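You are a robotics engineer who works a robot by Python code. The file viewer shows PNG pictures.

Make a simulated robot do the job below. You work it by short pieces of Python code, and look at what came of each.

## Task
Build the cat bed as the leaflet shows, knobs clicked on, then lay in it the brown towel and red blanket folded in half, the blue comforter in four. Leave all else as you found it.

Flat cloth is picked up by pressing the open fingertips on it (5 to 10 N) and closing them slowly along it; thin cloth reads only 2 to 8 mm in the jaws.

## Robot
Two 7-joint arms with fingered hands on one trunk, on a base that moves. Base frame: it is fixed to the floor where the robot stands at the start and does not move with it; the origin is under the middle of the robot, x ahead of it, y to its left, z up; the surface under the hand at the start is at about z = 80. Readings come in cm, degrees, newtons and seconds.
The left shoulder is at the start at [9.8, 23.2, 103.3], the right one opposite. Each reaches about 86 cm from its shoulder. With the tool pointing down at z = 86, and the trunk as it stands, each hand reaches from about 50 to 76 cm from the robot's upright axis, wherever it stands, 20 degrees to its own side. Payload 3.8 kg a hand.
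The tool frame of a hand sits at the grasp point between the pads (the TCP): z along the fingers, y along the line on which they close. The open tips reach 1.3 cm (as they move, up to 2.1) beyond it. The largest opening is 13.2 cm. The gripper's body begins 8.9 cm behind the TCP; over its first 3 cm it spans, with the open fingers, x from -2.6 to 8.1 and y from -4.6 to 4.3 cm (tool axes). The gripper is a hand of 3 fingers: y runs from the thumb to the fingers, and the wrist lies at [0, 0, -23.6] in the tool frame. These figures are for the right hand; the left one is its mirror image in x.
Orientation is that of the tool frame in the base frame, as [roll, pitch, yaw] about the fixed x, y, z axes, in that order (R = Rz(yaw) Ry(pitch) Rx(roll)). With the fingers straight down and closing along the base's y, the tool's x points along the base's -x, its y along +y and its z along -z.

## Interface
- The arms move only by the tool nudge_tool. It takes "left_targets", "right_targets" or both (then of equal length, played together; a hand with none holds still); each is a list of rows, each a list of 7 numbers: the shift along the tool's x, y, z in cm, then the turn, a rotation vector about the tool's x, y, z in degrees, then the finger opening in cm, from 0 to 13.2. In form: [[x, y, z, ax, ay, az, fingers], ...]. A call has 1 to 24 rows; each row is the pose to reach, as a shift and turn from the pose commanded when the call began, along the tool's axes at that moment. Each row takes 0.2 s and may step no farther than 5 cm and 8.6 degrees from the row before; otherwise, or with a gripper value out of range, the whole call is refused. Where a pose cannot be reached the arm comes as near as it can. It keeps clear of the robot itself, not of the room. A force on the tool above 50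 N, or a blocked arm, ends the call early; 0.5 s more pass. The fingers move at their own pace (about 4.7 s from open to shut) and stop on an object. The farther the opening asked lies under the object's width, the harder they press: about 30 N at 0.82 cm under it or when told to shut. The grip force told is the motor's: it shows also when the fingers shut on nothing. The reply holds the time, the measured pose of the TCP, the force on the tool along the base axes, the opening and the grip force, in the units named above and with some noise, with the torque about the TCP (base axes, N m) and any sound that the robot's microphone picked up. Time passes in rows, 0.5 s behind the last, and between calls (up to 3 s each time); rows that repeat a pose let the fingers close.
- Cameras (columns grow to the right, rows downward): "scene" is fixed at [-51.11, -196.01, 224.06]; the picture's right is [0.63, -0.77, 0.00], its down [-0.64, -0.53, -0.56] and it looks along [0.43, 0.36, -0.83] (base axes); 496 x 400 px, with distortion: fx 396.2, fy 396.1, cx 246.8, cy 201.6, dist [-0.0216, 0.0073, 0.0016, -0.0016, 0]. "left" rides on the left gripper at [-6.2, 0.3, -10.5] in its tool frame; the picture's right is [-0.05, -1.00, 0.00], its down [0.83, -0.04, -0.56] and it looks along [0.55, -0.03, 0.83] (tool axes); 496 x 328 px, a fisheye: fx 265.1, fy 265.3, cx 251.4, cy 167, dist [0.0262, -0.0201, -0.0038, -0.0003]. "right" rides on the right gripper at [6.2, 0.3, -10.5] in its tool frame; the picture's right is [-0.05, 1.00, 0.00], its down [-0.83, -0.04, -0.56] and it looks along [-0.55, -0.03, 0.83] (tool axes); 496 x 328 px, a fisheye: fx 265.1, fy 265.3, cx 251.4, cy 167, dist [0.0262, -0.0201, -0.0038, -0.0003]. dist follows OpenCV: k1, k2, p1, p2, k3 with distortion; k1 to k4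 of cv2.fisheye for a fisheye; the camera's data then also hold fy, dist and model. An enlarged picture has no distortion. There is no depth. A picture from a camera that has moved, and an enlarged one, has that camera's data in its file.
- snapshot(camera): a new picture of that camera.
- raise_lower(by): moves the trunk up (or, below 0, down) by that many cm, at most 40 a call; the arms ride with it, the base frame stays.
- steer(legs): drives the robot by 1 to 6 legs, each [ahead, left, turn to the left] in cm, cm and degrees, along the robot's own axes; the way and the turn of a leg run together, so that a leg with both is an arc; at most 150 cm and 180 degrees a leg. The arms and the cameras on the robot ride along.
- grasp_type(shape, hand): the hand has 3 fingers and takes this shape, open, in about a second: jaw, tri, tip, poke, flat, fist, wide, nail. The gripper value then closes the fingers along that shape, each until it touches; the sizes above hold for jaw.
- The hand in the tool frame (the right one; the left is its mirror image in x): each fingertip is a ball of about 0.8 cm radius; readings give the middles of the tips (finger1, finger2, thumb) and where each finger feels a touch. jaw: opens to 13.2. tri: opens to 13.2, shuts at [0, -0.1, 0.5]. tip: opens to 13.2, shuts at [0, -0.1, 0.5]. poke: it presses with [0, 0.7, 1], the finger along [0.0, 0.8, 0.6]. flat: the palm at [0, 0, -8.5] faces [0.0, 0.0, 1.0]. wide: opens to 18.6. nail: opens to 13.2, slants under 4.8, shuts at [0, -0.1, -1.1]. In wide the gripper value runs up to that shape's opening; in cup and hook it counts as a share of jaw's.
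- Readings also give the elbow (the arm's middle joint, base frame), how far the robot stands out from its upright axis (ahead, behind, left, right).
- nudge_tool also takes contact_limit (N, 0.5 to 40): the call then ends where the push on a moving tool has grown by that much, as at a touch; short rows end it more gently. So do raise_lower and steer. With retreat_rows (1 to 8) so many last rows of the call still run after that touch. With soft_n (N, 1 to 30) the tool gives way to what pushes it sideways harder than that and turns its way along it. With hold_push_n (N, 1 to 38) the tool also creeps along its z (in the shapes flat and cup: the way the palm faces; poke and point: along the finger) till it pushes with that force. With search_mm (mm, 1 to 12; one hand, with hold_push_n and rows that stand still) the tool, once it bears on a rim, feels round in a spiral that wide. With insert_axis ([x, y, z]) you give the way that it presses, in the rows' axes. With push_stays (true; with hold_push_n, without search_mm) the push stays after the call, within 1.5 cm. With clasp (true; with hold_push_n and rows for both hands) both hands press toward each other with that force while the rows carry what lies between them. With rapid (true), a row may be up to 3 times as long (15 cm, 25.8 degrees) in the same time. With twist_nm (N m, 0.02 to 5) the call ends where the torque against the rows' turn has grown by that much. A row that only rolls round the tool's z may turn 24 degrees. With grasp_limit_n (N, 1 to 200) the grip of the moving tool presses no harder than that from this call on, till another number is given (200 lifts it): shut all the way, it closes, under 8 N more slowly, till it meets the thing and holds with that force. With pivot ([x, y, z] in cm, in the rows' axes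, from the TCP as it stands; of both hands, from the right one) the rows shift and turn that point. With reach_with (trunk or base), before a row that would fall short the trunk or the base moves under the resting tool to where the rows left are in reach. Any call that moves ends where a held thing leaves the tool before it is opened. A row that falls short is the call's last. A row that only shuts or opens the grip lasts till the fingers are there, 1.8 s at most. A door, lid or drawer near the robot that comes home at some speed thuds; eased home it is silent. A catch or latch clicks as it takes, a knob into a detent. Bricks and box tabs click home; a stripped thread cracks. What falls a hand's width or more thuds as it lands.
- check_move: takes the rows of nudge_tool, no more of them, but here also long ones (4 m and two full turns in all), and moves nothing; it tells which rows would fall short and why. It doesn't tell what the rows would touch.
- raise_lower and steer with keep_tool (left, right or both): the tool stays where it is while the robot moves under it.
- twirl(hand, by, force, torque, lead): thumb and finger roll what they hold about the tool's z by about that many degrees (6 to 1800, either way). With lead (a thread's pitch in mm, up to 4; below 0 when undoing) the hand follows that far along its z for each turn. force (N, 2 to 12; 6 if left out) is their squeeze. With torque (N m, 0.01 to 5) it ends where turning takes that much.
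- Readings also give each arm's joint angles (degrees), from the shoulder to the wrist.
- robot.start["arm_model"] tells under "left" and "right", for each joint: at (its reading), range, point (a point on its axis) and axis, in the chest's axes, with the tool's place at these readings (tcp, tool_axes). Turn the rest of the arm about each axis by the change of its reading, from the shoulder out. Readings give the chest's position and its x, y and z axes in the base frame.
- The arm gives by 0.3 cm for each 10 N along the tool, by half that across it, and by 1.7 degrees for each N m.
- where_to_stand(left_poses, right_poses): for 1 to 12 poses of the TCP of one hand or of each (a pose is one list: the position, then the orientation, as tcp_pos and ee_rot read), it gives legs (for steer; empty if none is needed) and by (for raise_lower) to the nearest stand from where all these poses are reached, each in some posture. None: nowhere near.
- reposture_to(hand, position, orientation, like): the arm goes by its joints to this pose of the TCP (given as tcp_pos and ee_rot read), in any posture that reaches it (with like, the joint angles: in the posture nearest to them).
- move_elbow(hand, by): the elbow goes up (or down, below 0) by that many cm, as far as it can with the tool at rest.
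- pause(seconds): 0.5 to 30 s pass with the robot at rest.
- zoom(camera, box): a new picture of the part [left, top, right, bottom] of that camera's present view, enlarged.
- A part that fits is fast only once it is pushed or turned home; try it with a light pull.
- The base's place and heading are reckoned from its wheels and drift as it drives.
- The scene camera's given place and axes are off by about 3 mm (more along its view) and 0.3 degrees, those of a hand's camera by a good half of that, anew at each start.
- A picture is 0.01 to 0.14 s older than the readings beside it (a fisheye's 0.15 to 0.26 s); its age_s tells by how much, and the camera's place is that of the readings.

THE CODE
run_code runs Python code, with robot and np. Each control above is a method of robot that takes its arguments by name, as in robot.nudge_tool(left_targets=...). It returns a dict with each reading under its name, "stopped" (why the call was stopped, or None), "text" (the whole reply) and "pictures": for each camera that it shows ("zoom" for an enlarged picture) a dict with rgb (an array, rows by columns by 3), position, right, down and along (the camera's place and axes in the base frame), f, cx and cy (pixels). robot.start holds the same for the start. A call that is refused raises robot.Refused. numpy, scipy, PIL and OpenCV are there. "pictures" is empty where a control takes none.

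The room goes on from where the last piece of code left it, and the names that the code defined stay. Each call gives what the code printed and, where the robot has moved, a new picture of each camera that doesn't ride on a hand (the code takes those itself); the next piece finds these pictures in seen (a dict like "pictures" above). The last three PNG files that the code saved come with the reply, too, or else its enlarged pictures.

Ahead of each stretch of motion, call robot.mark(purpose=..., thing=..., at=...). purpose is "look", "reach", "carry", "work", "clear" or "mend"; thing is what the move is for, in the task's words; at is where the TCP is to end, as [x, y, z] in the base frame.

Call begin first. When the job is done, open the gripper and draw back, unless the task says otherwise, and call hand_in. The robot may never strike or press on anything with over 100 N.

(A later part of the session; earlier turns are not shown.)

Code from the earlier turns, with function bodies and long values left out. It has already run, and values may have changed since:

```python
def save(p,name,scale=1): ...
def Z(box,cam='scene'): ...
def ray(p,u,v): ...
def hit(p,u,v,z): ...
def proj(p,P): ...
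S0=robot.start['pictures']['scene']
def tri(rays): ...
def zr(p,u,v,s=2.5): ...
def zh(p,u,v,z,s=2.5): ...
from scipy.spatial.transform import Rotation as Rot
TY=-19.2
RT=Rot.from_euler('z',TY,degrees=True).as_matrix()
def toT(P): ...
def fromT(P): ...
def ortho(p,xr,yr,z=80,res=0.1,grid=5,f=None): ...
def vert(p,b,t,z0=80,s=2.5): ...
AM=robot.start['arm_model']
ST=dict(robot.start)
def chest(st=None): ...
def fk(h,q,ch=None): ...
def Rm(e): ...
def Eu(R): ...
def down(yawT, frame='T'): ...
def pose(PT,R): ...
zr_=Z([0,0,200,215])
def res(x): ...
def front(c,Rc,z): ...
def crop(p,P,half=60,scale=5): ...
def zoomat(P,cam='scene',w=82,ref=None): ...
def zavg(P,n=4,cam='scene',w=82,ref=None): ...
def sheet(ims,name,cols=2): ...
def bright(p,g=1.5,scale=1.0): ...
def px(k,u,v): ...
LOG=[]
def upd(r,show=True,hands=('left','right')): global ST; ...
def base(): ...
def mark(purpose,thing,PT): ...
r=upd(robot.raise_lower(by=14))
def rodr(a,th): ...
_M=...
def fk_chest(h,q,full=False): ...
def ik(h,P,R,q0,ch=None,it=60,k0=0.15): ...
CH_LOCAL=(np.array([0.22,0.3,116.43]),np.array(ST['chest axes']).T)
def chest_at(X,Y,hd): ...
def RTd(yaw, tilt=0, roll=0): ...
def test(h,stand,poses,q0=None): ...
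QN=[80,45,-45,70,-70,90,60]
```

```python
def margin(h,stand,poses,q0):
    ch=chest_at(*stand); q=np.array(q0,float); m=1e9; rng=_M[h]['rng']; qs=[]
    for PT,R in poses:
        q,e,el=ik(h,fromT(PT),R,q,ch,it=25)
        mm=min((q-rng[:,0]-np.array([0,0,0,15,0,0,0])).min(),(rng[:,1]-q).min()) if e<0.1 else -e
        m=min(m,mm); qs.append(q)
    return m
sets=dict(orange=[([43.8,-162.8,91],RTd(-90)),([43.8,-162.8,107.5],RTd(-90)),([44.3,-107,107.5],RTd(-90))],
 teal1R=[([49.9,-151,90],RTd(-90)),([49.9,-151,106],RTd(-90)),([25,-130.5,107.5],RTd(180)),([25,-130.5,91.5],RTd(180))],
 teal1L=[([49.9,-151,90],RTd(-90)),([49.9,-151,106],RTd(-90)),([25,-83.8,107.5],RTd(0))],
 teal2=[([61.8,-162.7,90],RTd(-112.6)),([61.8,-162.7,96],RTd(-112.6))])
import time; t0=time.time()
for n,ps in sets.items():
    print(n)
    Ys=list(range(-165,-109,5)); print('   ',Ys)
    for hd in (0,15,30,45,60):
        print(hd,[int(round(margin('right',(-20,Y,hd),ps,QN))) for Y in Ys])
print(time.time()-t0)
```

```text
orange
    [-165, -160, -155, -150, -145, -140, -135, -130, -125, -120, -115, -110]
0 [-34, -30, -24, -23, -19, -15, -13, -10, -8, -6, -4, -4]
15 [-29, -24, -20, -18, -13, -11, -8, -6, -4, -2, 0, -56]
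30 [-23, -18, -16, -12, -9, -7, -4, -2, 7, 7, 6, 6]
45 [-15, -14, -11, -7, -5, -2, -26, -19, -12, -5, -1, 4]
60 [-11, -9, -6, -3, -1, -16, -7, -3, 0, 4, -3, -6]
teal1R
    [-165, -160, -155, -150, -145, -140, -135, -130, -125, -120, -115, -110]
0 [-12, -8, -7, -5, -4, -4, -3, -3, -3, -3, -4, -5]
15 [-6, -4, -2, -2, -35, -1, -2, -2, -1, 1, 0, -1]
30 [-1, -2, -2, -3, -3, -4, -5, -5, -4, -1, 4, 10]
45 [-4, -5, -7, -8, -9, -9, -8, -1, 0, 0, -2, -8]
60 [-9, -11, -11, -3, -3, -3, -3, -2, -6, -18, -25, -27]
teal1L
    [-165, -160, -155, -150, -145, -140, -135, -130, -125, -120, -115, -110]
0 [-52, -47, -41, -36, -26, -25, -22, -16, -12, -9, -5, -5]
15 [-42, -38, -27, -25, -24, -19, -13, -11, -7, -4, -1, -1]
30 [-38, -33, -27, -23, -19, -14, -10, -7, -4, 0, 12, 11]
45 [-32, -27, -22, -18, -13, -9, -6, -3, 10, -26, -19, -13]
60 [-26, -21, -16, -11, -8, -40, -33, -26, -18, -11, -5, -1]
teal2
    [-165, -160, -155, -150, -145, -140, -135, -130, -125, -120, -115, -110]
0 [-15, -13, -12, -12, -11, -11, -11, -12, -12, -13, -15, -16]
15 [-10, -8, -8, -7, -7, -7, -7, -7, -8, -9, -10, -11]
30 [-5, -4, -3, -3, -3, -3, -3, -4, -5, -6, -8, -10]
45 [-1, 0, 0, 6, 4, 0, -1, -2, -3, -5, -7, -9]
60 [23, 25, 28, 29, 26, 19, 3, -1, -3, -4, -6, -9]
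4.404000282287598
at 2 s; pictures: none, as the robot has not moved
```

```python
from scipy.spatial.transform import Slerp, RotationSpline
from scipy.interpolate import CubicSpline, PchipInterpolator
def cur(h): return np.array(ST[h+'_tcp_pos'],float),Rm(ST[h+'_ee_rot'])
GRIP={'left':13.2,'right':13.2}
def dense(P0,R0,wps,blend=6.0):
    # polyline with rounded corners; returns positions, rotations, and the waypoint parameter
    Ps=[np.array(P0,float)]+[np.array(w[0],float) for w in wps]; Rs=[R0]+[w[1] for w in wps]
    n=len(Ps); out=[]; par=[]
    def lin(s):
        i=min(int(s),n-2); return Ps[i]+(Ps[i+1]-Ps[i])*(s-i)
    L=[max(np.linalg.norm(Ps[i+1]-Ps[i]),1e-6) for i in range(n-1)]
    s=np.linspace(0,n-1,100*(n-1)+1); P=np.array([lin(x) for x in s])
    for i in range(1,n-1):
        a=min(blend/L[i-1],0.5); b=min(blend/L[i],0.5)
        if blend<=0: continue
        A,B,C=lin(i-a),Ps[i],lin(i+b)
        for j,x in enumerate(s):
            if i-a<x<i+b:
                t=0.5*(x-(i-a))/a if x<=i else 0.5+0.5*(x-i)/b
                P[j]=(1-t)**2*A+2*t*(1-t)*B+t*t*C
    R=Slerp(np.arange(n),Rot.from_matrix(np.array(Rs)))(s)
    return P,R,s
def ease(n,ramp=2.5):
    v=np.array([min(1,(i+0.7)/ramp,(n-i-0.3)/ramp) for i in range(n)]); return np.cumsum(v)/v.sum()
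def plan(h,wps,v=4.3,w=7.8,n=None,blend=6.0,ramp=2.5):
    P0,R0=cur(h); P,R,s=dense(P0,R0,wps,blend)
    c=np.maximum(np.linalg.norm(np.diff(P,axis=0),axis=1)/v,np.degrees((R[1:]*R[:-1].inv()).magnitude())/w)+1e-7
    C=np.r_[0,np.cumsum(c)]
    if n is None:
        n=1
        while np.diff(np.r_[0,ease(n,ramp)]).max()*C[-1]>1: n+=1
    u=np.interp(ease(n,ramp)*C[-1],C,s)
    Pi=np.stack([np.interp(u,s,P[:,k]) for k in range(3)],-1); Ri=Slerp(s,R)(np.clip(u,0,s[-1]))
    return Pi,Ri.as_matrix(),u
def torows(h,Ps,Rs,g,ref=None):
    P0,R0=ref or cur(h); g=np.broadcast_to(g,(len(Ps),))
    return [[float(x) for x in np.r_[R0.T@(P-P0),np.degrees(Rot.from_matrix(R0.T@R).as_rotvec()),gg].round(3)] for P,R,gg in zip(Ps,Rs,g)]
def gseq(h,wps,u):
    gs=[]; g=GRIP[h]
    for w in wps:
        if len(w)>2 and w[2] is not None: g=w[2]
        gs.append(g)
    return [gs[min(max(int(np.ceil(x-1e-6))-1,0),len(gs)-1)] for x in u]
def go(left=None,right=None,v=4.3,w=7.8,n=None,blend=6.0,hold=0,check=True,dry=False,show=True,ramp=2.5,**kw):
    W={h:x for h,x in (('left',left),('right',right)) if x}
    N=max([len(plan(h,x,v,w,None,blend,ramp)[0]) for h,x in W.items()]+[n or 1])
    tr={}
    for h,x in W.items():
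        Ps,Rs,u=plan(h,x,v,w,N,blend,ramp); g=gseq(h,x,u)
        tr[h]=(list(Ps)+[Ps[-1]]*hold,list(Rs)+[Rs[-1]]*hold,g+[g[-1]]*hold)
    N+=hold; k=(N+23)//24; edges=np.linspace(0,N,k+1).round().astype(int)
    if check or dry:
        idx=np.unique(np.linspace(0,N-1,min(N,24)).round().astype(int))
        c=robot.check_move(**{h+'_targets':torows(h,[t[0][i] for i in idx],[t[1][i] for i in idx],[t[2][i] for i in idx]) for h,t in tr.items()})
        ok='every row is in reach' in c['text']
        if dry or not ok:
            print('CHECK rows',N,':',c['text'])
            return c if dry else (_ for _ in ()).throw(RuntimeError('not in reach; nothing moved'))
    for a,b in zip(edges[:-1],edges[1:]):
        args={h+'_targets':torows(h,t[0][a:b],t[1][a:b],t[2][a:b]) for h,t in tr.items()}
        r=upd(robot.nudge_tool(**args,**kw),show and b==N,tuple(W))
        for h,t in tr.items(): GRIP[h]=t[2][b-1]
        if r['stopped']:
            if b!=N: upd(r,True,tuple(W))
            break
    return r
def rel(stand,PT,R):
    # where a table-frame pose at a future stand lies now
    x,y,hh=ST['robot x, y, heading']; Rn=Rot.from_euler('z',hh,degrees=True).as_matrix()
    Rs=Rot.from_euler('z',stand[2]+TY,degrees=True).as_matrix()
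    return np.array([x,y,0])+Rn@Rs.T@(fromT(PT)-fromT([stand[0],stand[1],0])),Rn@Rs.T@R
sA=(-21,-138,28)
P,R=rel(sA,[43.8,-162.8,108],RTd(-90)); print(P,Eu(R))
qA,e,el=ik('right',P,R,QN); print(qA,e,el)
test('right',sA,[('orange',[43.8,-162.8,91],RTd(-90))],qA)
for yaw in (-130,-110,-90,-70):
    q,e,el=ik('left',[36,30,106],Rm([180,0,yaw]),ST['left_joint angles']); print(yaw,q.round(0),e,el)
c=go(left=[([36,30,108],Rm([180,0,-90]))],right=[(*cur('right'),4.0)],dry=True)
```

```text
[ 45.6  -52.63 108.  ] [-180.    0. -118.]
[ 91.35  94.7  -66.31  77.31 -78.19 100.72  33.96] 2.7536852349034115e-14 [ 16.33 -52.77 125.5 ]
  orange     err 0.00 [ 75.  93. -74.  84. -79.  76.  36.] elbow [  19. -178.  121.]
-130 [104.  95. -73. 125. -69.  92.  13.] 5.03837000353905e-15 [ 16.08  52.22 127.68]
-110 [106.  95. -75. 125. -69.  91.  33.] 1.6904392154796766e-14 [ 16.01  52.17 127.91]
-90 [107.  96. -77. 125. -68.  91.  53.] 6.025803769224043e-15 [ 15.93  52.12 128.15]
-70 [109.  96. -79. 125. -68.  90.  73.] 1.685093228664854e-14 [ 15.85  52.06 128.4 ]
CHECK rows 14 : every row is in reach
left fingertips at the last pose, as now bent (base frame): [[28.5, 31.2, 107.7], [28.5, 28.8, 107.7], [43.4, 30.0, 107.9]]
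right fingertips at the last pose, as now bent (base frame): [[27.5, -34.2, 113.3], [29.9, -34.2, 113.3], [28.6, -49.1, 113.4]]
at 2 s; pictures: scene
```

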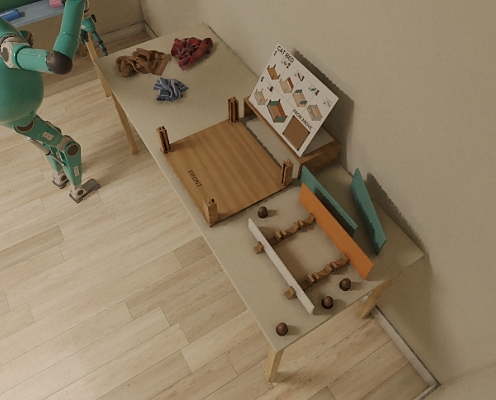

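```python
leg=zh(zr_,540,447,0); print('blue table leg',leg, toT(leg))
print([zh(zr_,100,135,z) for z in (70,80)],[zh(zr_,345,62,z) for z in (70,80)])
if leg[1]>62 or leg[0]>60:
    mark('clear','left hand out of the way',toT([38,26,108]))
    go(left=[([38,26,108],Rm([180,0,-90]))],right=[(*cur('right'),4.0)])
    mark('reach','orange back panel',[43.8,-162.8,91])
    r=upd(robot.reposture_to(hand='right',position=[float(x) for x in P],orientation=[float(x) for x in Eu(R)],like=[float(x) for x in qA]))
    print(ST['left_elbow'],ST['right_elbow'],ST['stands out'],ST['chest position'])
```

```text
blue table leg [74.   56.79  0.  ] [ 8.27 67.47  0.  ]
[array([37.55, 81.16, 70.  ]), array([31.8 , 63.17, 80.  ])] [array([72.19, 69.29, 70.  ]), array([64.19, 52.07, 80.  ])]
t 5.5 stopped: None
  left T [-15.71  26.52 108.18] rotT [-179.7    0.1  -70.7] F(T) [ 0.  -0.1 -0.2] tq [0.02 0.02 0.  ] w 13.2 gf 0.2 q [106.3, 86.6, -70.1, 120.4, -67.7, 95.1, 59.3]
  right T [ -2.22 -40.43 113.8 ] rotT [-180.     0.4 -161. ] F(T) [ 0.   0.  -0.1] tq [0. 0. 0.] w 3.96 gf 0.0 q [-19.2, 102.9, 64.1, 114.8, -63.2, 111.6, 125.5]
   * left joints allow a turn about the tool's z of : [230.0, -110.0]
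   * right joints allow a turn about the tool's z of : [40.0, -300.0]
t 9.9 stopped: None
  left T [-15.71  26.49 108.18] rotT [-179.7    0.1  -70.9] F(T) [ 0.3  0.2 -0.4] tq [-0.03  0.04  0.  ] w 13.2 gf 0.0 q [106.4, 86.5, -70.1, 120.4, -67.6, 95.1, 59.3]
  right T [ 17.4  -45.22 107.98] rotT [179.8   0.  -99. ] F(T) [0. 0. 0.] tq [ 0.01  0.03 -0.01] w 3.96 gf 0.0 q [90.4, 94.4, -65.0, 77.0, -78.5, 101.2, 34.1]
[20.39, 49.89, 128.02] [16.41, -52.79, 125.3] [52.0, 28.0, 57.0, 60.0] [0.17, -0.0, 116.43]
at 10 s; pictures: scene
```

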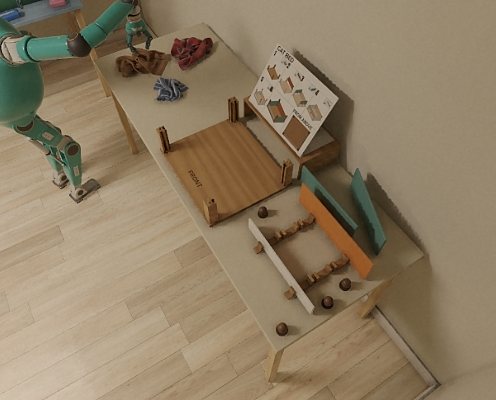

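```python
def snap(c): return robot.snapshot(camera=c)['pictures'][c]
C1=snap('right'); save(C1,'b.png',2)
def leg_to(stand):
    x,y,hh=ST['robot x, y, heading']; G=fromT([stand[0],stand[1],0])[:2]-np.array([x,y])
    a=np.radians(hh); d=np.array([[np.cos(a),np.sin(a)],[-np.sin(a),np.cos(a)]])@G
    dth=(stand[2]+TY-hh+180)%360-180; th=np.radians(dth)
    V=np.eye(2) if abs(th)<1e-4 else np.array([[np.sin(th),-(1-np.cos(th))],[1-np.cos(th),np.sin(th)]])/th
    u=np.linalg.solve(V,d); return [round(float(u[0]),1),round(float(u[1]),1),round(float(dth),1)]
def drive(stand,**kw):
    L=leg_to(stand); print('leg',L)
    r=upd(robot.steer(legs=[L],**kw)); print('base',base()); return r
drive(sA)
R1=snap('right'); save(R1,'a.png',2.5)
```

```text
leg [-31.0, -125.4, 8.8]
t 21.0 stopped: None
  left T [ -1.34 -95.15 108.25] rotT [-179.7    0.1  -61.6] F(T) [-0.1 -0.3 -0.5] tq [ 0.03 -0.01  0.  ] w 13.2 gf 0.1 q [106.4, 86.5, -70.0, 120.3, -67.6, 95.2, 59.2]
  right T [  42.86 -160.61  108.02] rotT [179.9   0.  -89.8] F(T) [0. 0. 0.] tq [0.01 0.01 0.  ] w 3.96 gf 0.0 q [90.3, 94.4, -64.9, 77.0, -78.5, 101.2, 34.2]
base (array([ -22.41, -135.87]), 28.5)
at 21 s; pictures: scene, b.png, a.png
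```

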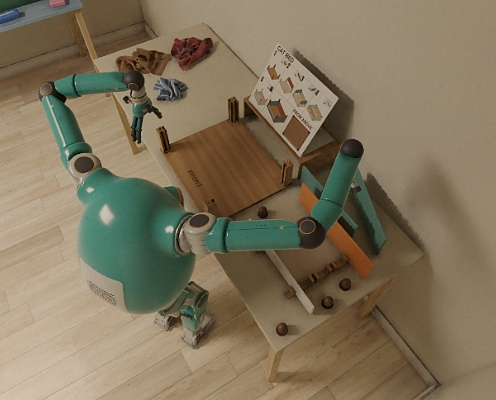

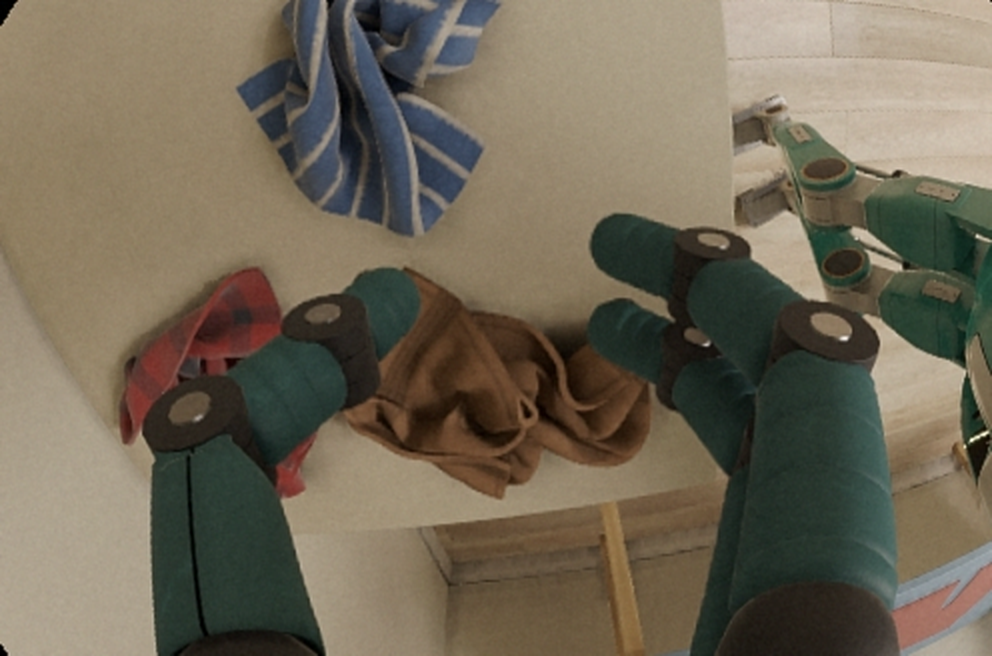

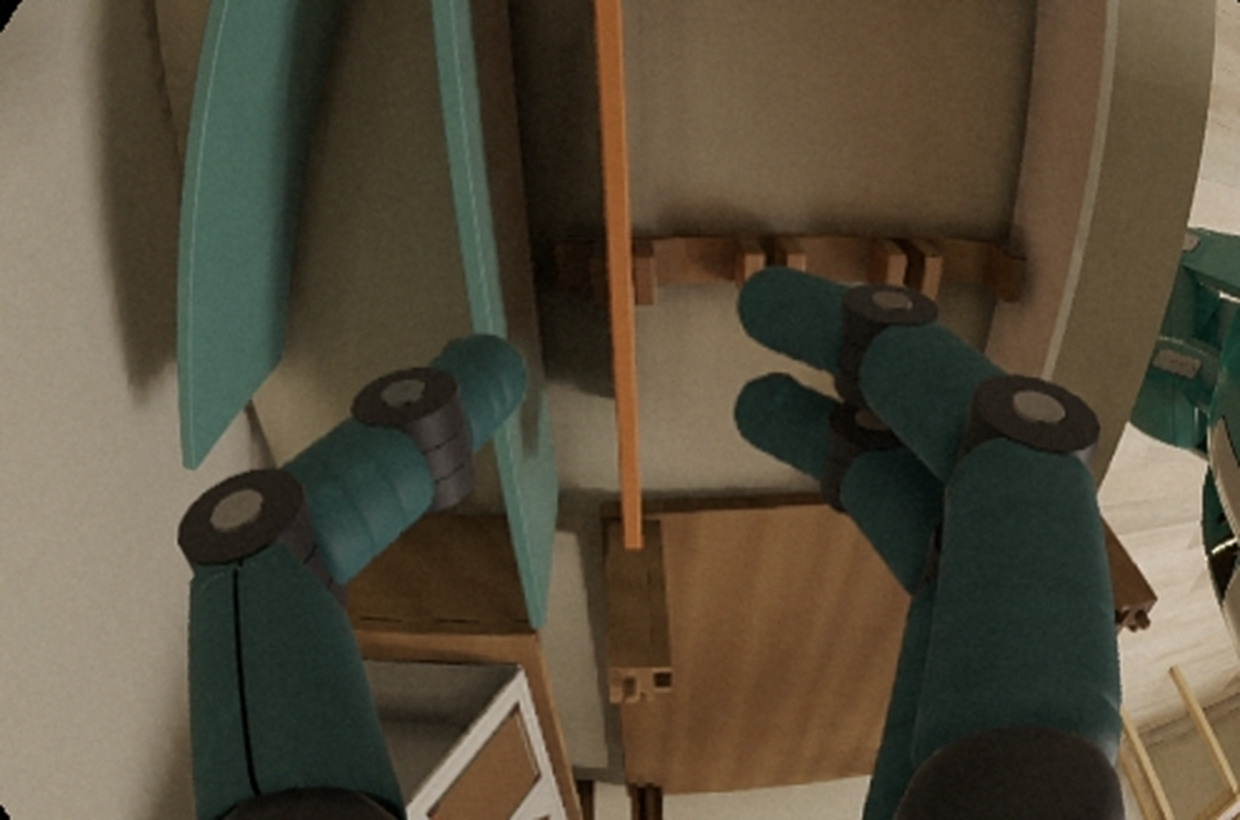

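```python
def hz(cam,box,g=1.6,name=None,s=2.5):
    p=Z(box,cam)
    if name: bright(p,g,s).save(name)
    return p
a=hz('right',[190,185,330,300],2.0,'a.png')
b=hz('right',[170,0,330,120],2.0,'b.png')
print(a['rgb'].shape,a['f'])
for n,uv in dict(o_l1=(625,548),o_l2=(642,548),o_a=(594,2),o_b=(621,2)).items(): print(n,toT(zh(R1,*uv,93.5)))
for n,uv in dict(t1=(536,628),t1a=(432,2),t1b=(460,2),t2=(190,468)).items(): print(n,toT(zh(R1,*uv,92.7)))
P,R=cur('right'); tips=np.array(ST['right_fingertips']); print(tips); print(proj(R1,P+tips@R.T)*2.5+0.75)
def intool(p,h,u,v,x,s=2.5):
    P,R=cur(h); o,d=zr(p,u,v,s); o=R.T@(o-P); d=R.T@d; return o+d*(x-o[0])/d[0]
print('thumb knuckles',intool(R1,'right',405,392,0.9),intool(R1,'right',237,510,1.0),intool(R1,'right',352,408,0.9),intool(R1,'right',180,540,1.0))
print('finger knuckles',intool(R1,'right',890,300,2.1),intool(R1,'right',1038,405,2.2))
```

```text
(496, 496, 3) 841.7
o_l1 [  44.11 -141.76   93.5 ]
o_l2 [  43.21 -141.71   93.5 ]
o_a [  43.86 -167.61   93.5 ]
o_b [  42.91 -167.55   93.5 ]
t1 [  50.08 -134.06   92.7 ]
t1a [  49.91 -168.36   92.7 ]
t1b [  48.84 -168.19   92.7 ]
t2 [  69.15 -147.26   92.7 ]
[[ 1.19  2.77  0.52]
 [-1.19  2.79  0.52]
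 [ 0.03 -2.87  0.44]]
[[783.6  299.03]
 [776.91 408.12]
 [486.29 370.06]]
thumb knuckles [ 0.9  -3.69 -1.7 ] [ 1.   -5.31 -4.69] [ 0.9  -4.5  -2.11] [ 1.   -5.98 -5.31]
finger knuckles [ 2.1   3.95 -1.63] [ 2.2   4.76 -4.79]
at 21 s; pictures: a.png, b.png
```

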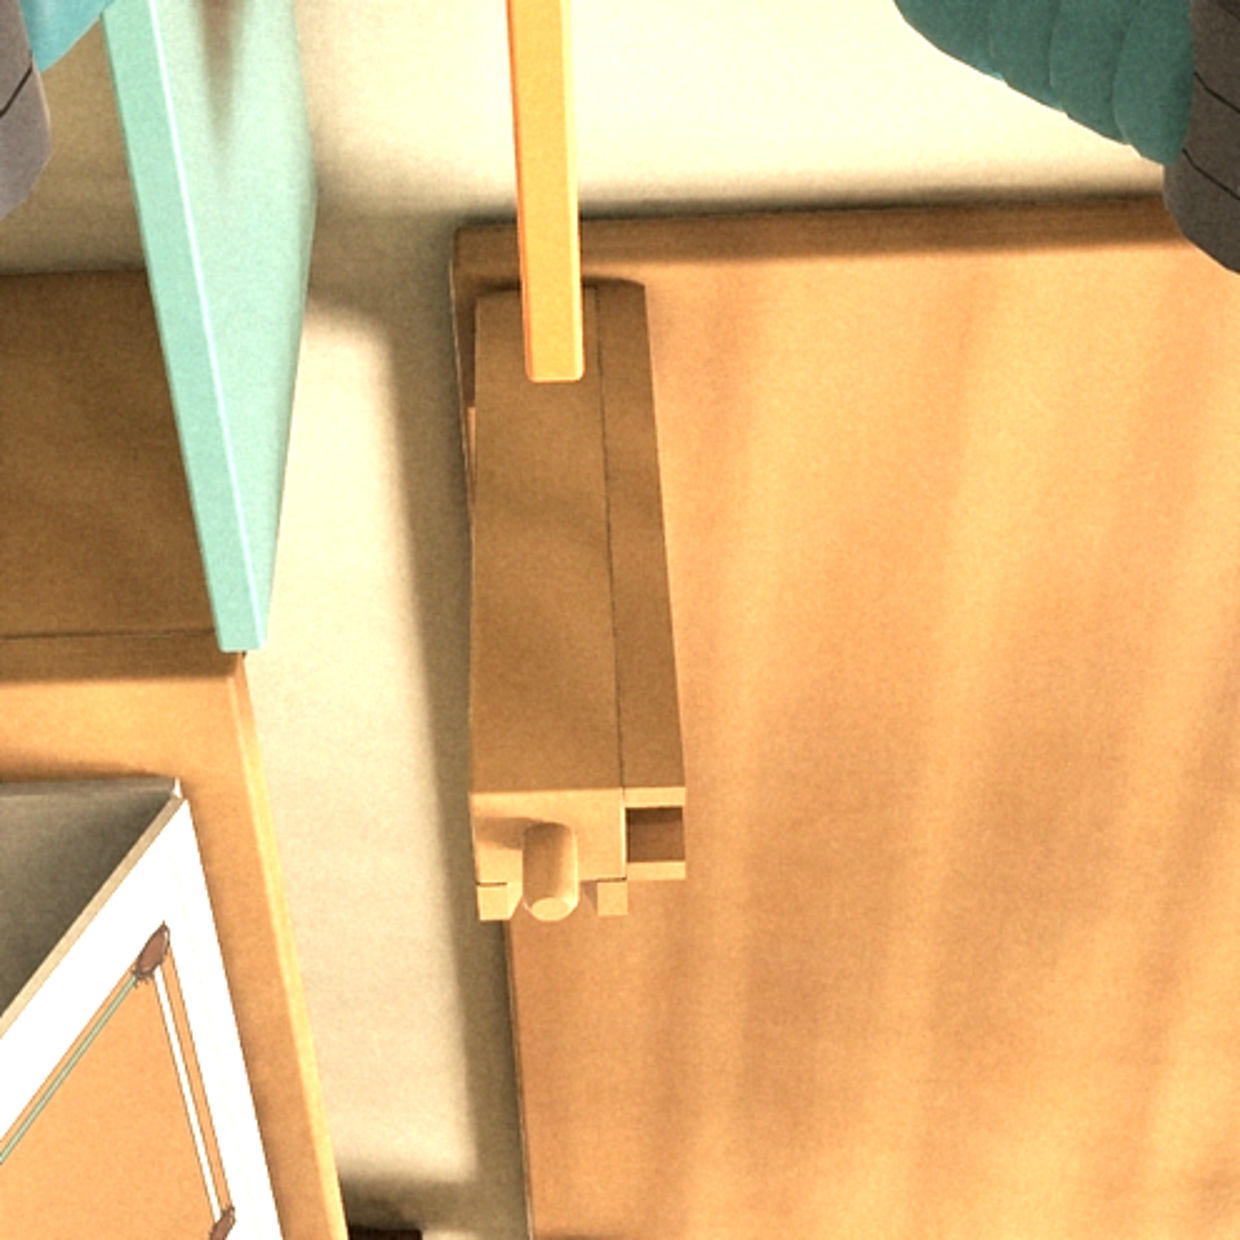

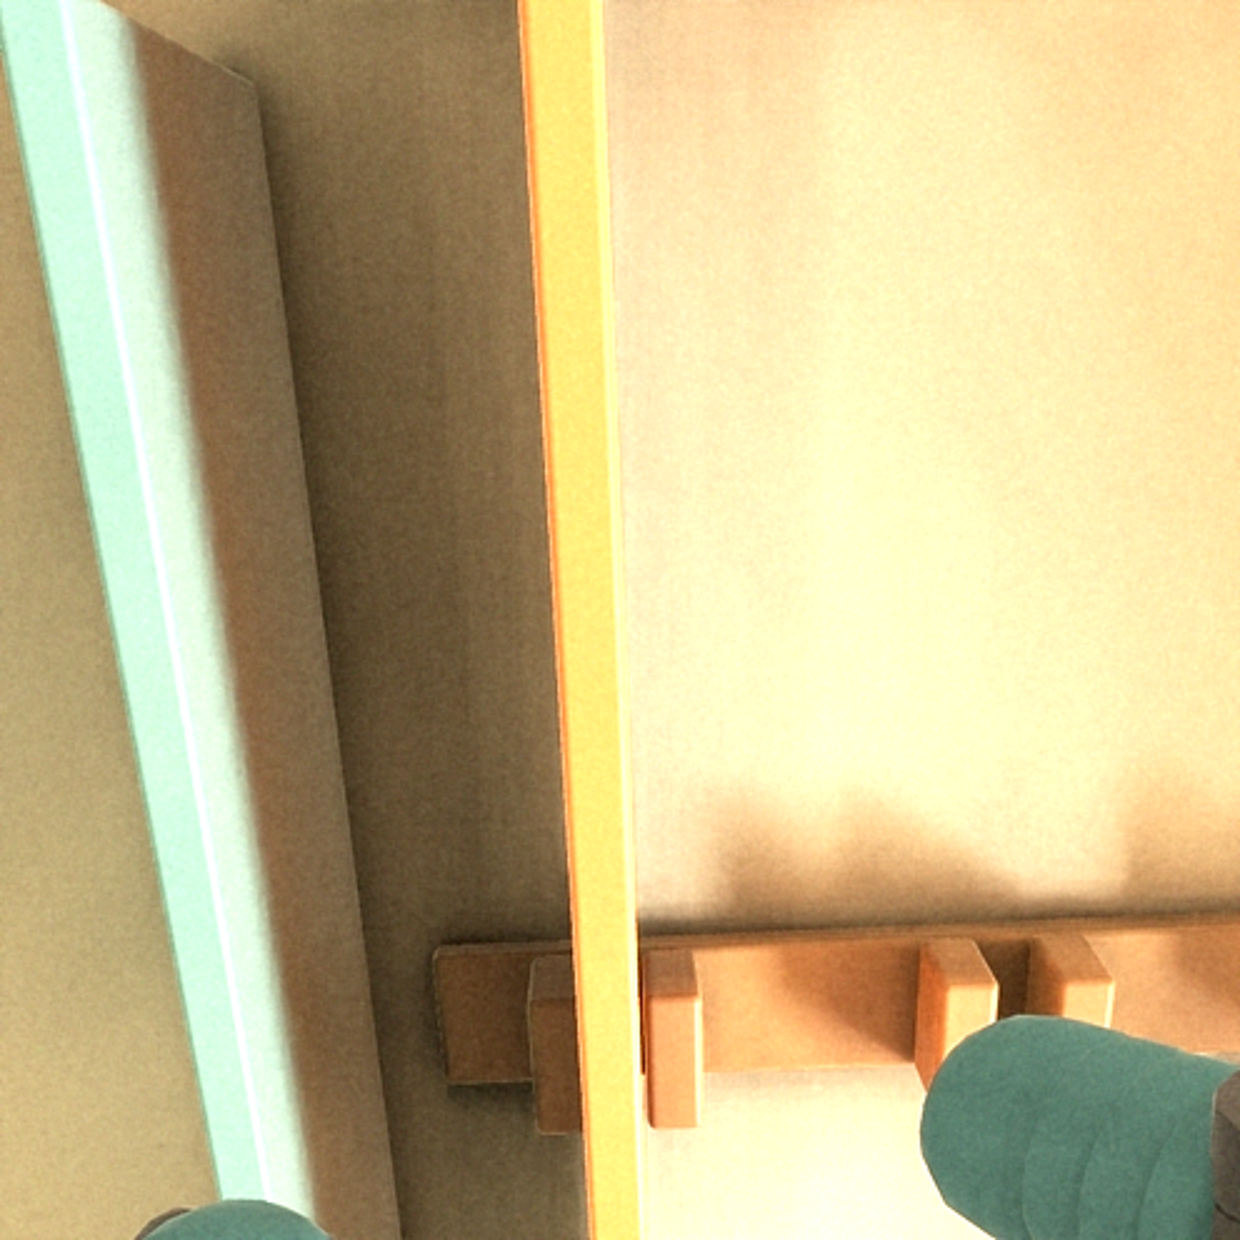

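```python
for n,uv in dict(o1=(526,381),o2=(584,380),o3=(507,1),o4=(571,1)).items(): print(n,toT(zh(a,*uv,93.5)))
for n,uv in dict(o1=(518,1),o2=(602,1),o3=(589,1238),o4=(645,1238)).items(): print(n,toT(zh(b,*uv,93.5)))
for n,uv in dict(outer=(470,793),c_front=(623,789),lip=(685,787),lipA=(479,920),lipB=(628,915),cleft=(476,884),cin=(626,880)).items(): print(n,toT(zh(a,*uv,94.5)))
print('base corner',toT(zh(a,452,272,81.2)),toT(zh(a,456,230,80)),toT(zh(a,1160,242,81.2)))
print('post vert',vert(a,(477,296),(470,793),81.2),vert(a,(645,288),(685,787),81.2))
print('teal1 vert',vert(a,(317,190),(268,648),80))
print('teal1',toT(zh(a,220,651,92.7)),toT(zh(a,268,648,92.7)),toT(zh(b,0,62,92.7)),toT(zh(b,76,1,92.7)),toT(zh(b,252,80,80)))
print('rack',vert(b,(440,946),(434,960),80))
```

```text
o1 [  44.12 -141.59   93.5 ]
o2 [  43.16 -141.56   93.5 ]
o3 [  43.99 -149.25   93.5 ]
o4 [  43.06 -149.2    93.5 ]
o1 [  43.81 -169.24   93.5 ]
o2 [  42.87 -169.19   93.5 ]
o3 [  43.99 -153.62   93.5 ]
o4 [  43.08 -153.57   93.5 ]
outer [  45.67 -131.97   94.5 ]
c_front [  42.81 -131.94   94.5 ]
lip [  41.65 -131.95   94.5 ]
lipA [  45.77 -127.86   94.5 ]
lipB [  42.82 -127.88   94.5 ]
cleft [  45.75 -129.07   94.5 ]
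cin [  42.83 -129.06   94.5 ]
base corner [  46.38 -132.93   81.2 ] [  46.3  -133.19   80.  ] [  29.72 -133.03   81.2 ]
post vert (array([  45.84, -132.13,   81.2 ]), np.float64(13.4), np.float64(0.18)) (array([  41.82, -132.19,   81.2 ]), np.float64(13.47), np.float64(0.16))
teal1 vert (array([  49.51, -134.6 ,   80.  ]), np.float64(13.11), np.float64(0.22))
teal1 [  50.32 -133.99   92.7 ] [  49.4  -134.04   92.7 ] [  49.99 -169.06   92.7 ] [  48.97 -169.57   92.7 ] [  49.2  -169.77   80.  ]
rack (array([  47.6 , -154.15,   80.  ]), np.float64(0.99), np.float64(0.04))
at 21 s; pictures: none, as the robot has not moved
```

```python
def tp(PT,yaw,g=None,tilt=0,roll=0): return (fromT(PT),RTd(yaw,tilt,roll),g)
A1=a
mark('reach','orange back panel',[43.4,-163.1,90.8])
go(right=[tp([43.41,-163.1,98],-90.6,3.2),tp([43.41,-163.1,90.8],-90.6,3.2)],v=3.0)
R2=snap('right'); save(R2,'a.png',2.5)
a=hz('right',[190,215,330,328],1.0,'b.png')
```

```text
t 23.1 stopped: None
  right T [  43.45 -163.11   90.8 ] rotT [179.8  -0.2 -90.6] F(T) [ 0.1 -0.1  0.2] tq [ 0.01  0.03 -0.01] w 3.19 gf 0.0 q [70.6, 93.0, -70.1, 80.0, -78.4, 76.5, 32.5]
   * right joints allow a turn about the tool's z of : [140.0, -200.0]
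at 23 s; pictures: scene, a.png, b.png
```

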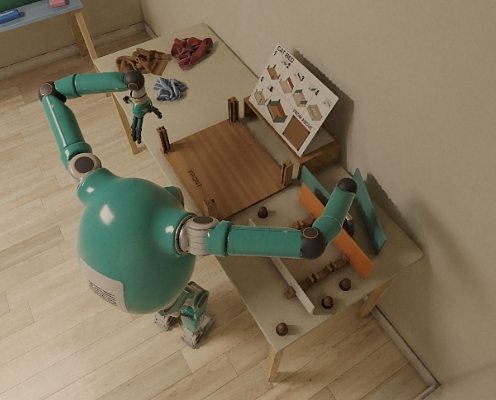

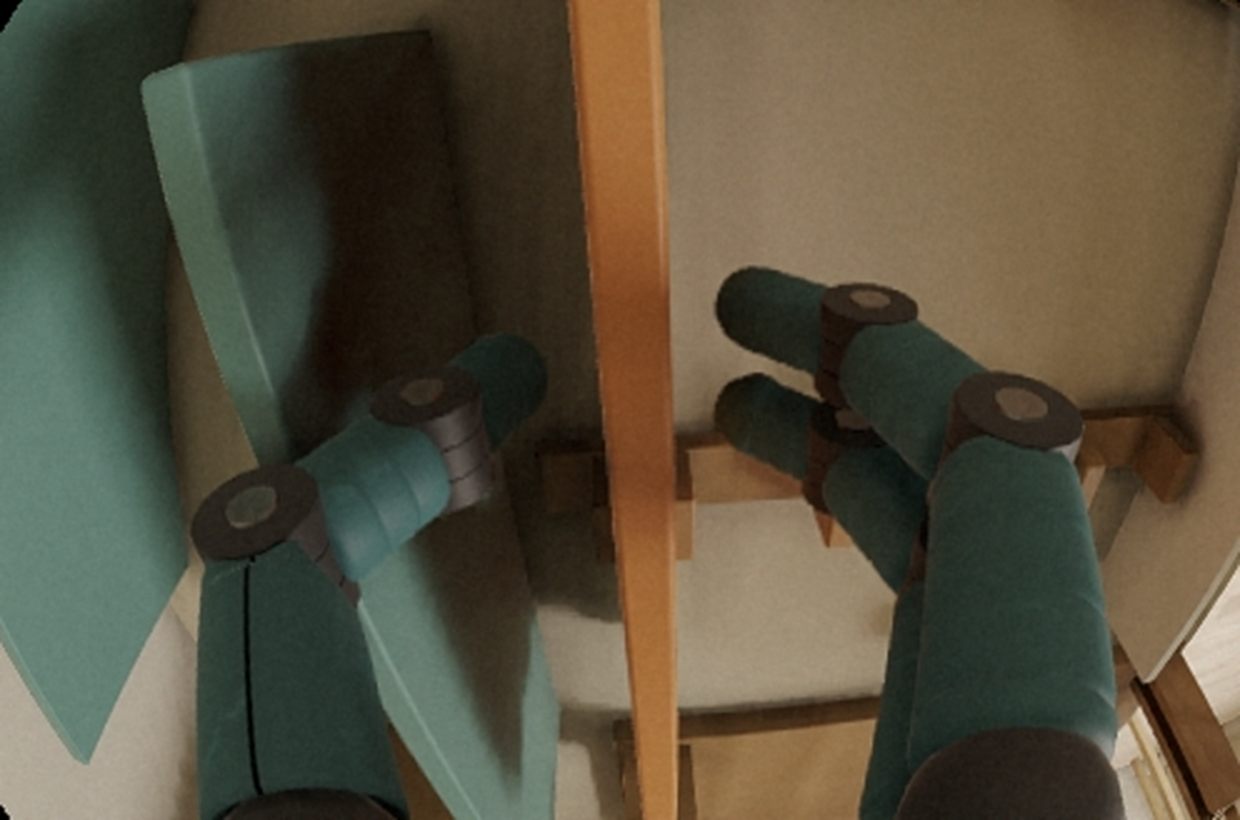

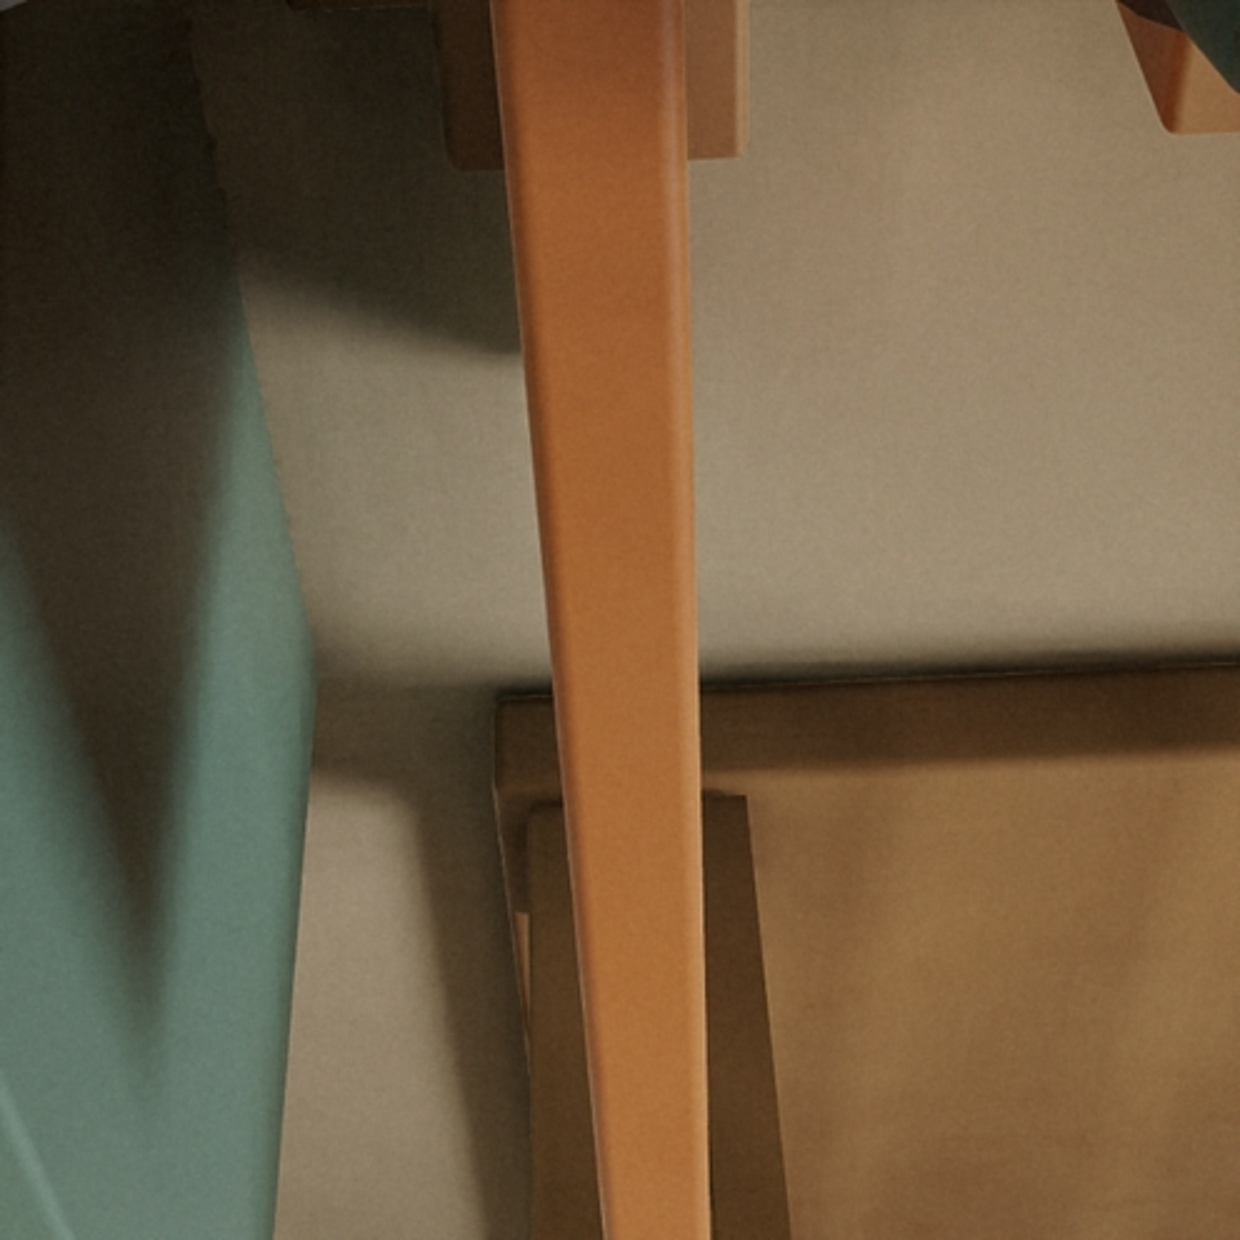

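```python
def tT(*rs):
    P,e=tri(list(rs)); return toT(P),e
print('base bottom corner',tT(zr(a,499,698),zr(A1,456,230)))
print('lip bottom',tT(zr(a,747,797),zr(A1,645,288)))
print('teal1 top end',tT(zr(R2,186,62),zr(b,76,1)),' teal2 top',tT(zr(R2,85,763),zr(R1,190,468)))
print('orange now',[toT(zh(R2,*uv,93.6)) for uv in [(568,2),(660,2),(643,818),(677,818)]])
print('teal1 end',toT(zh(R2,186,62,92.8)),toT(zh(R2,142,82,92.8)),toT(zh(R2,428,30,80)))
def grip(h,g,n=2,**kw):
    hs=[h] if isinstance(h,str) else h
    r=upd(robot.nudge_tool(**{x+'_targets':[[0,0,0,0,0,0,g]]*n for x in hs},**kw),True,hs)
    for x in hs: GRIP[x]=g; print('  tips',ST[x+'_fingertips'])
    return r
grip('right',0,3)
```

```text
base bottom corner (array([  46.25, -133.31,   80.14]), [0.04, 0.04])
lip bottom (array([  41.79, -132.85,   81.91]), [0.05, 0.05])
teal1 top end (array([  48.79, -169.63,   93.49]), [0.15, 0.15])  teal2 top (array([  68.17, -147.83,   93.56]), [0.13, 0.13])
orange now [array([  43.83, -169.48,   93.6 ]), array([  42.83, -169.41,   93.6 ]), array([  44.  , -150.18,   93.6 ]), array([  43.02, -150.06,   93.6 ])]
teal1 end [  49.31 -169.83   92.8 ] [  50.2  -169.78   92.8 ] [  49.34 -169.79   80.  ]
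t 25.6 stopped: None
  right T [  43.44 -163.12   90.77] rotT [179.7  -0.2 -90.6] F(T) [-0.7 -0.2  0.1] tq [0.04 0.08 0.  ] w 0.67 gf 30.0 q [70.6, 93.0, -70.1, 80.0, -78.4, 76.6, 32.5]
   * left_mean force : [0.14, -0.32, -0.2]
   * right_mean force : [-0.21, 0.02, 0.18]
   * right_touch : [[1.25, 0.33, 0.46], [-1.21, 0.34, 0.48], [0.02, -0.59, 0.23]]
   * right joints allow a turn about the tool's z of : [140.0, -200.0]
  tips [[1.18, 0.79, 0.48], [-1.24, 0.81, 0.45], [0.01, -1.11, 0.29]]
at 26 s; pictures: scene
```

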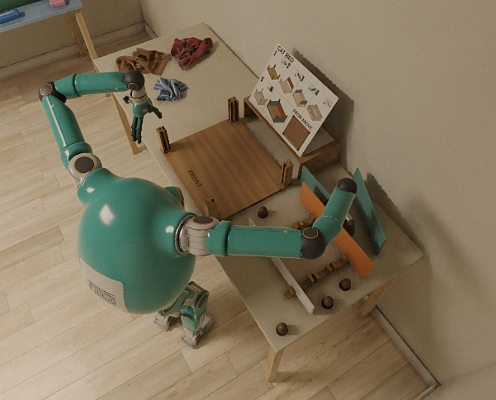

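```python
mark('carry','orange back panel',[44.3,-107,91.3])
R3a=snap('right')
go(right=[tp([43.42,-163.1,108.3],-90.6)],v=3.0,ramp=4,hold=2)
print(ST['right_fingertips'])
R3=snap('right'); save(R3,'a.png',2.5)
L3=snap('left'); save(L3,'b.png',2.5)
s1=hz('scene',[270,120,400,290],1.2,'c.png')
```

```text
t 28.7 stopped: None
  right T [  43.34 -163.15  108.31] rotT [-180.     0.4  -90.8] F(T) [ 0.  -0.1 -2.7] tq [ 0.04  0.   -0.01] w 0.67 gf 29.9 q [89.7, 96.1, -64.8, 74.4, -78.4, 101.3, 30.9]
   * left_mean force : [0.18, -0.26, -0.28]
   * right_mean force : [-0.03, -0.07, -2.76]
   * right_touch : [[1.22, 0.27, 0.41], [-1.1, 0.28, 0.35], [-0.04, -0.67, 0.31]]
   * right joints allow a turn about the tool's z of : [140.0, -200.0]
[[1.24, 0.96, 0.49], [-1.24, 0.81, 0.45], [0.01, -1.11, 0.29]]
at 29 s; pictures: scene, a.png, b.png, c.png
```

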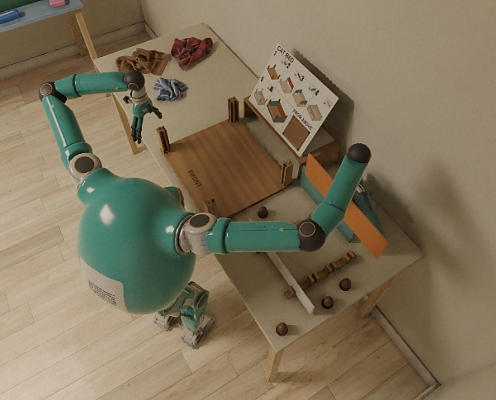

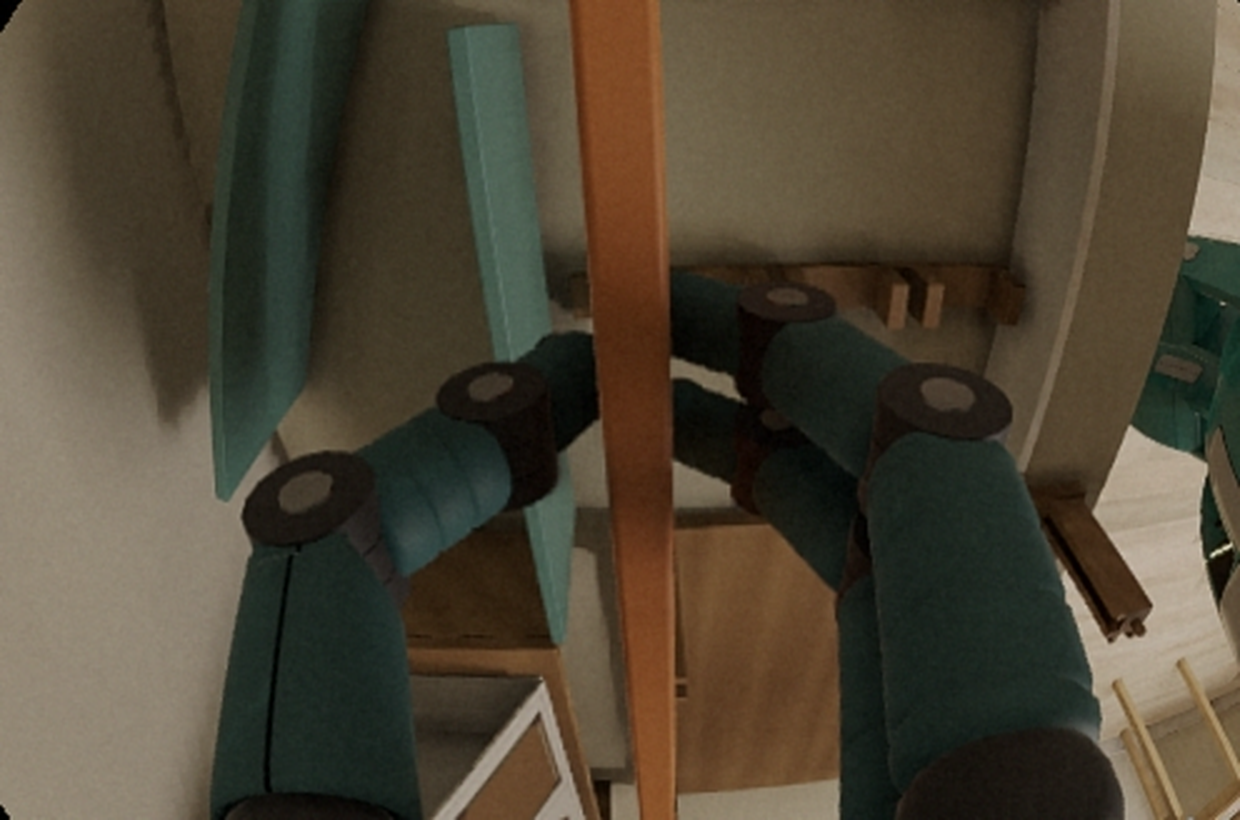

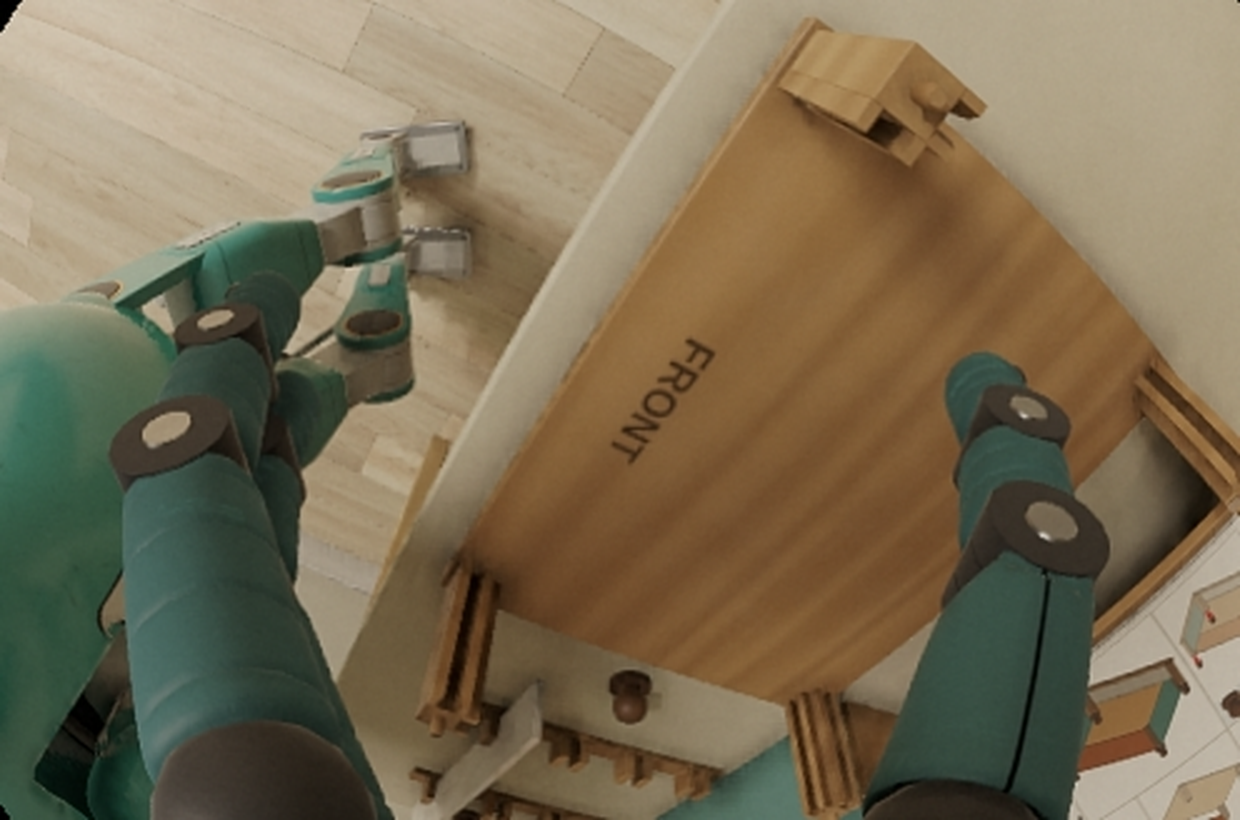

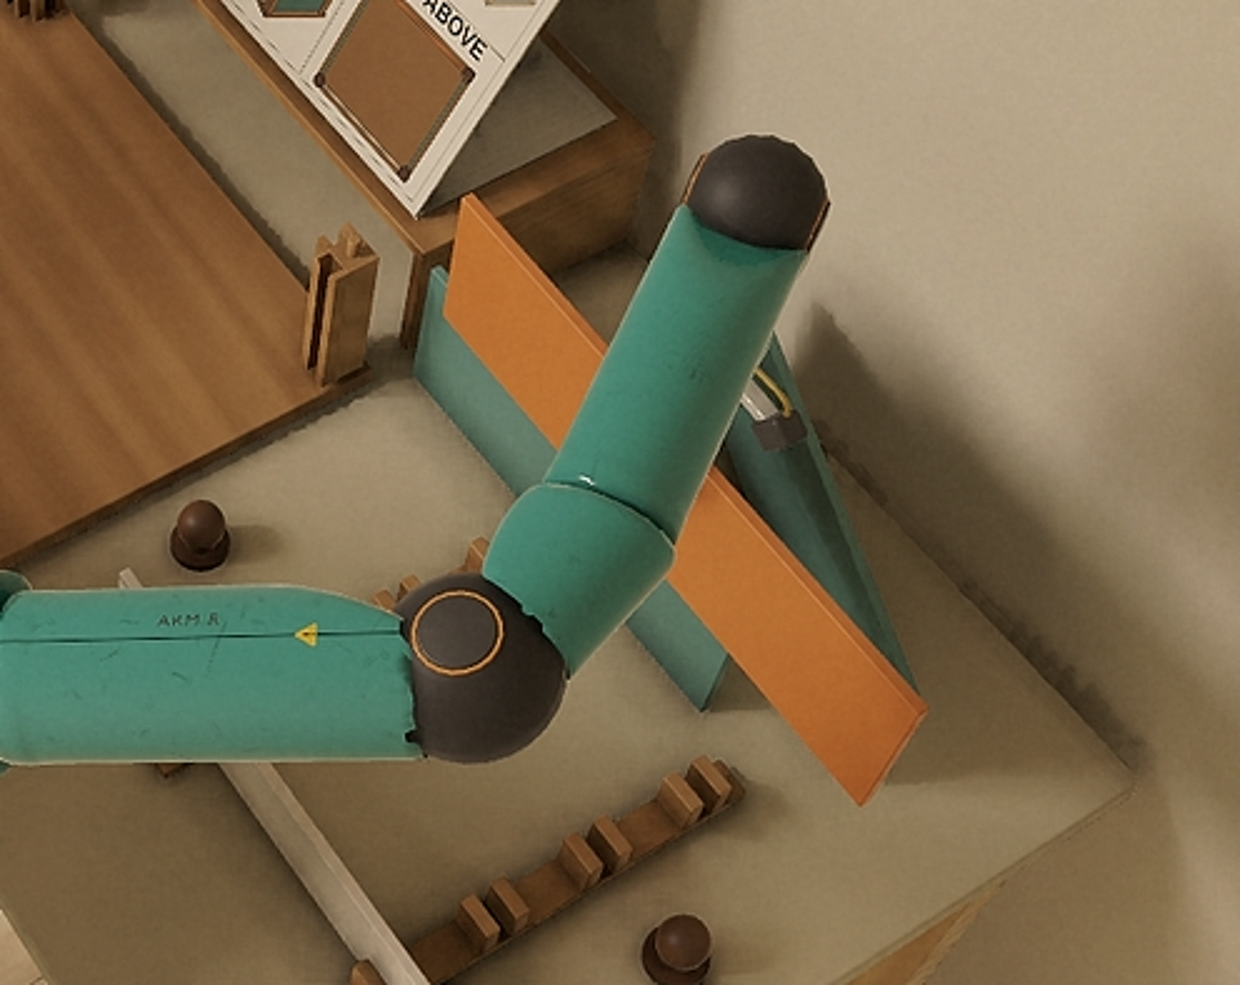

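```python
sB=(-20.5,-109,30)
test('right',sB,[('back up',[44.3,-107,108.3],RTd(-90)),('back',[44.3,-107,91.3],RTd(-90))],ST['right_joint angles'])
drive(sB)
R4=snap('right'); save(R4,'a.png',2.5)
```

```text
back up    err 0.00 [115.  65. -90.  68. -70.  94.  56.] elbow [  26. -130.  129.]
  back       err 0.00 [100.  63. -94.  74. -75.  75.  60.] elbow [  27. -131.  122.]
leg [14.8, 22.5, 1.5]
t 31.2 stopped: None
  left T [ -0.54 -67.27 108.2 ] rotT [-179.7    0.1  -60.5] F(T) [ 0.1  0.1 -0.5] tq [-0.01  0.01  0.  ] w 13.2 gf 0.0 q [106.5, 86.6, -70.0, 120.3, -67.5, 95.3, 59.2]
  right T [  45.35 -134.45  108.35] rotT [-179.6    0.1  -89.7] F(T) [-0.1  0.3 -2.6] tq [ 0.   -0.01  0.  ] w 0.67 gf 29.6 q [89.7, 96.3, -64.8, 74.8, -78.7, 101.0, 31.1]
   * right_touch : [[1.24, 0.4, 0.41], [-1.25, 0.31, 0.35], [0.03, -0.61, 0.32]]
base (array([ -20.85, -108.92]), 29.4)
at 31 s; pictures: scene, a.png
```

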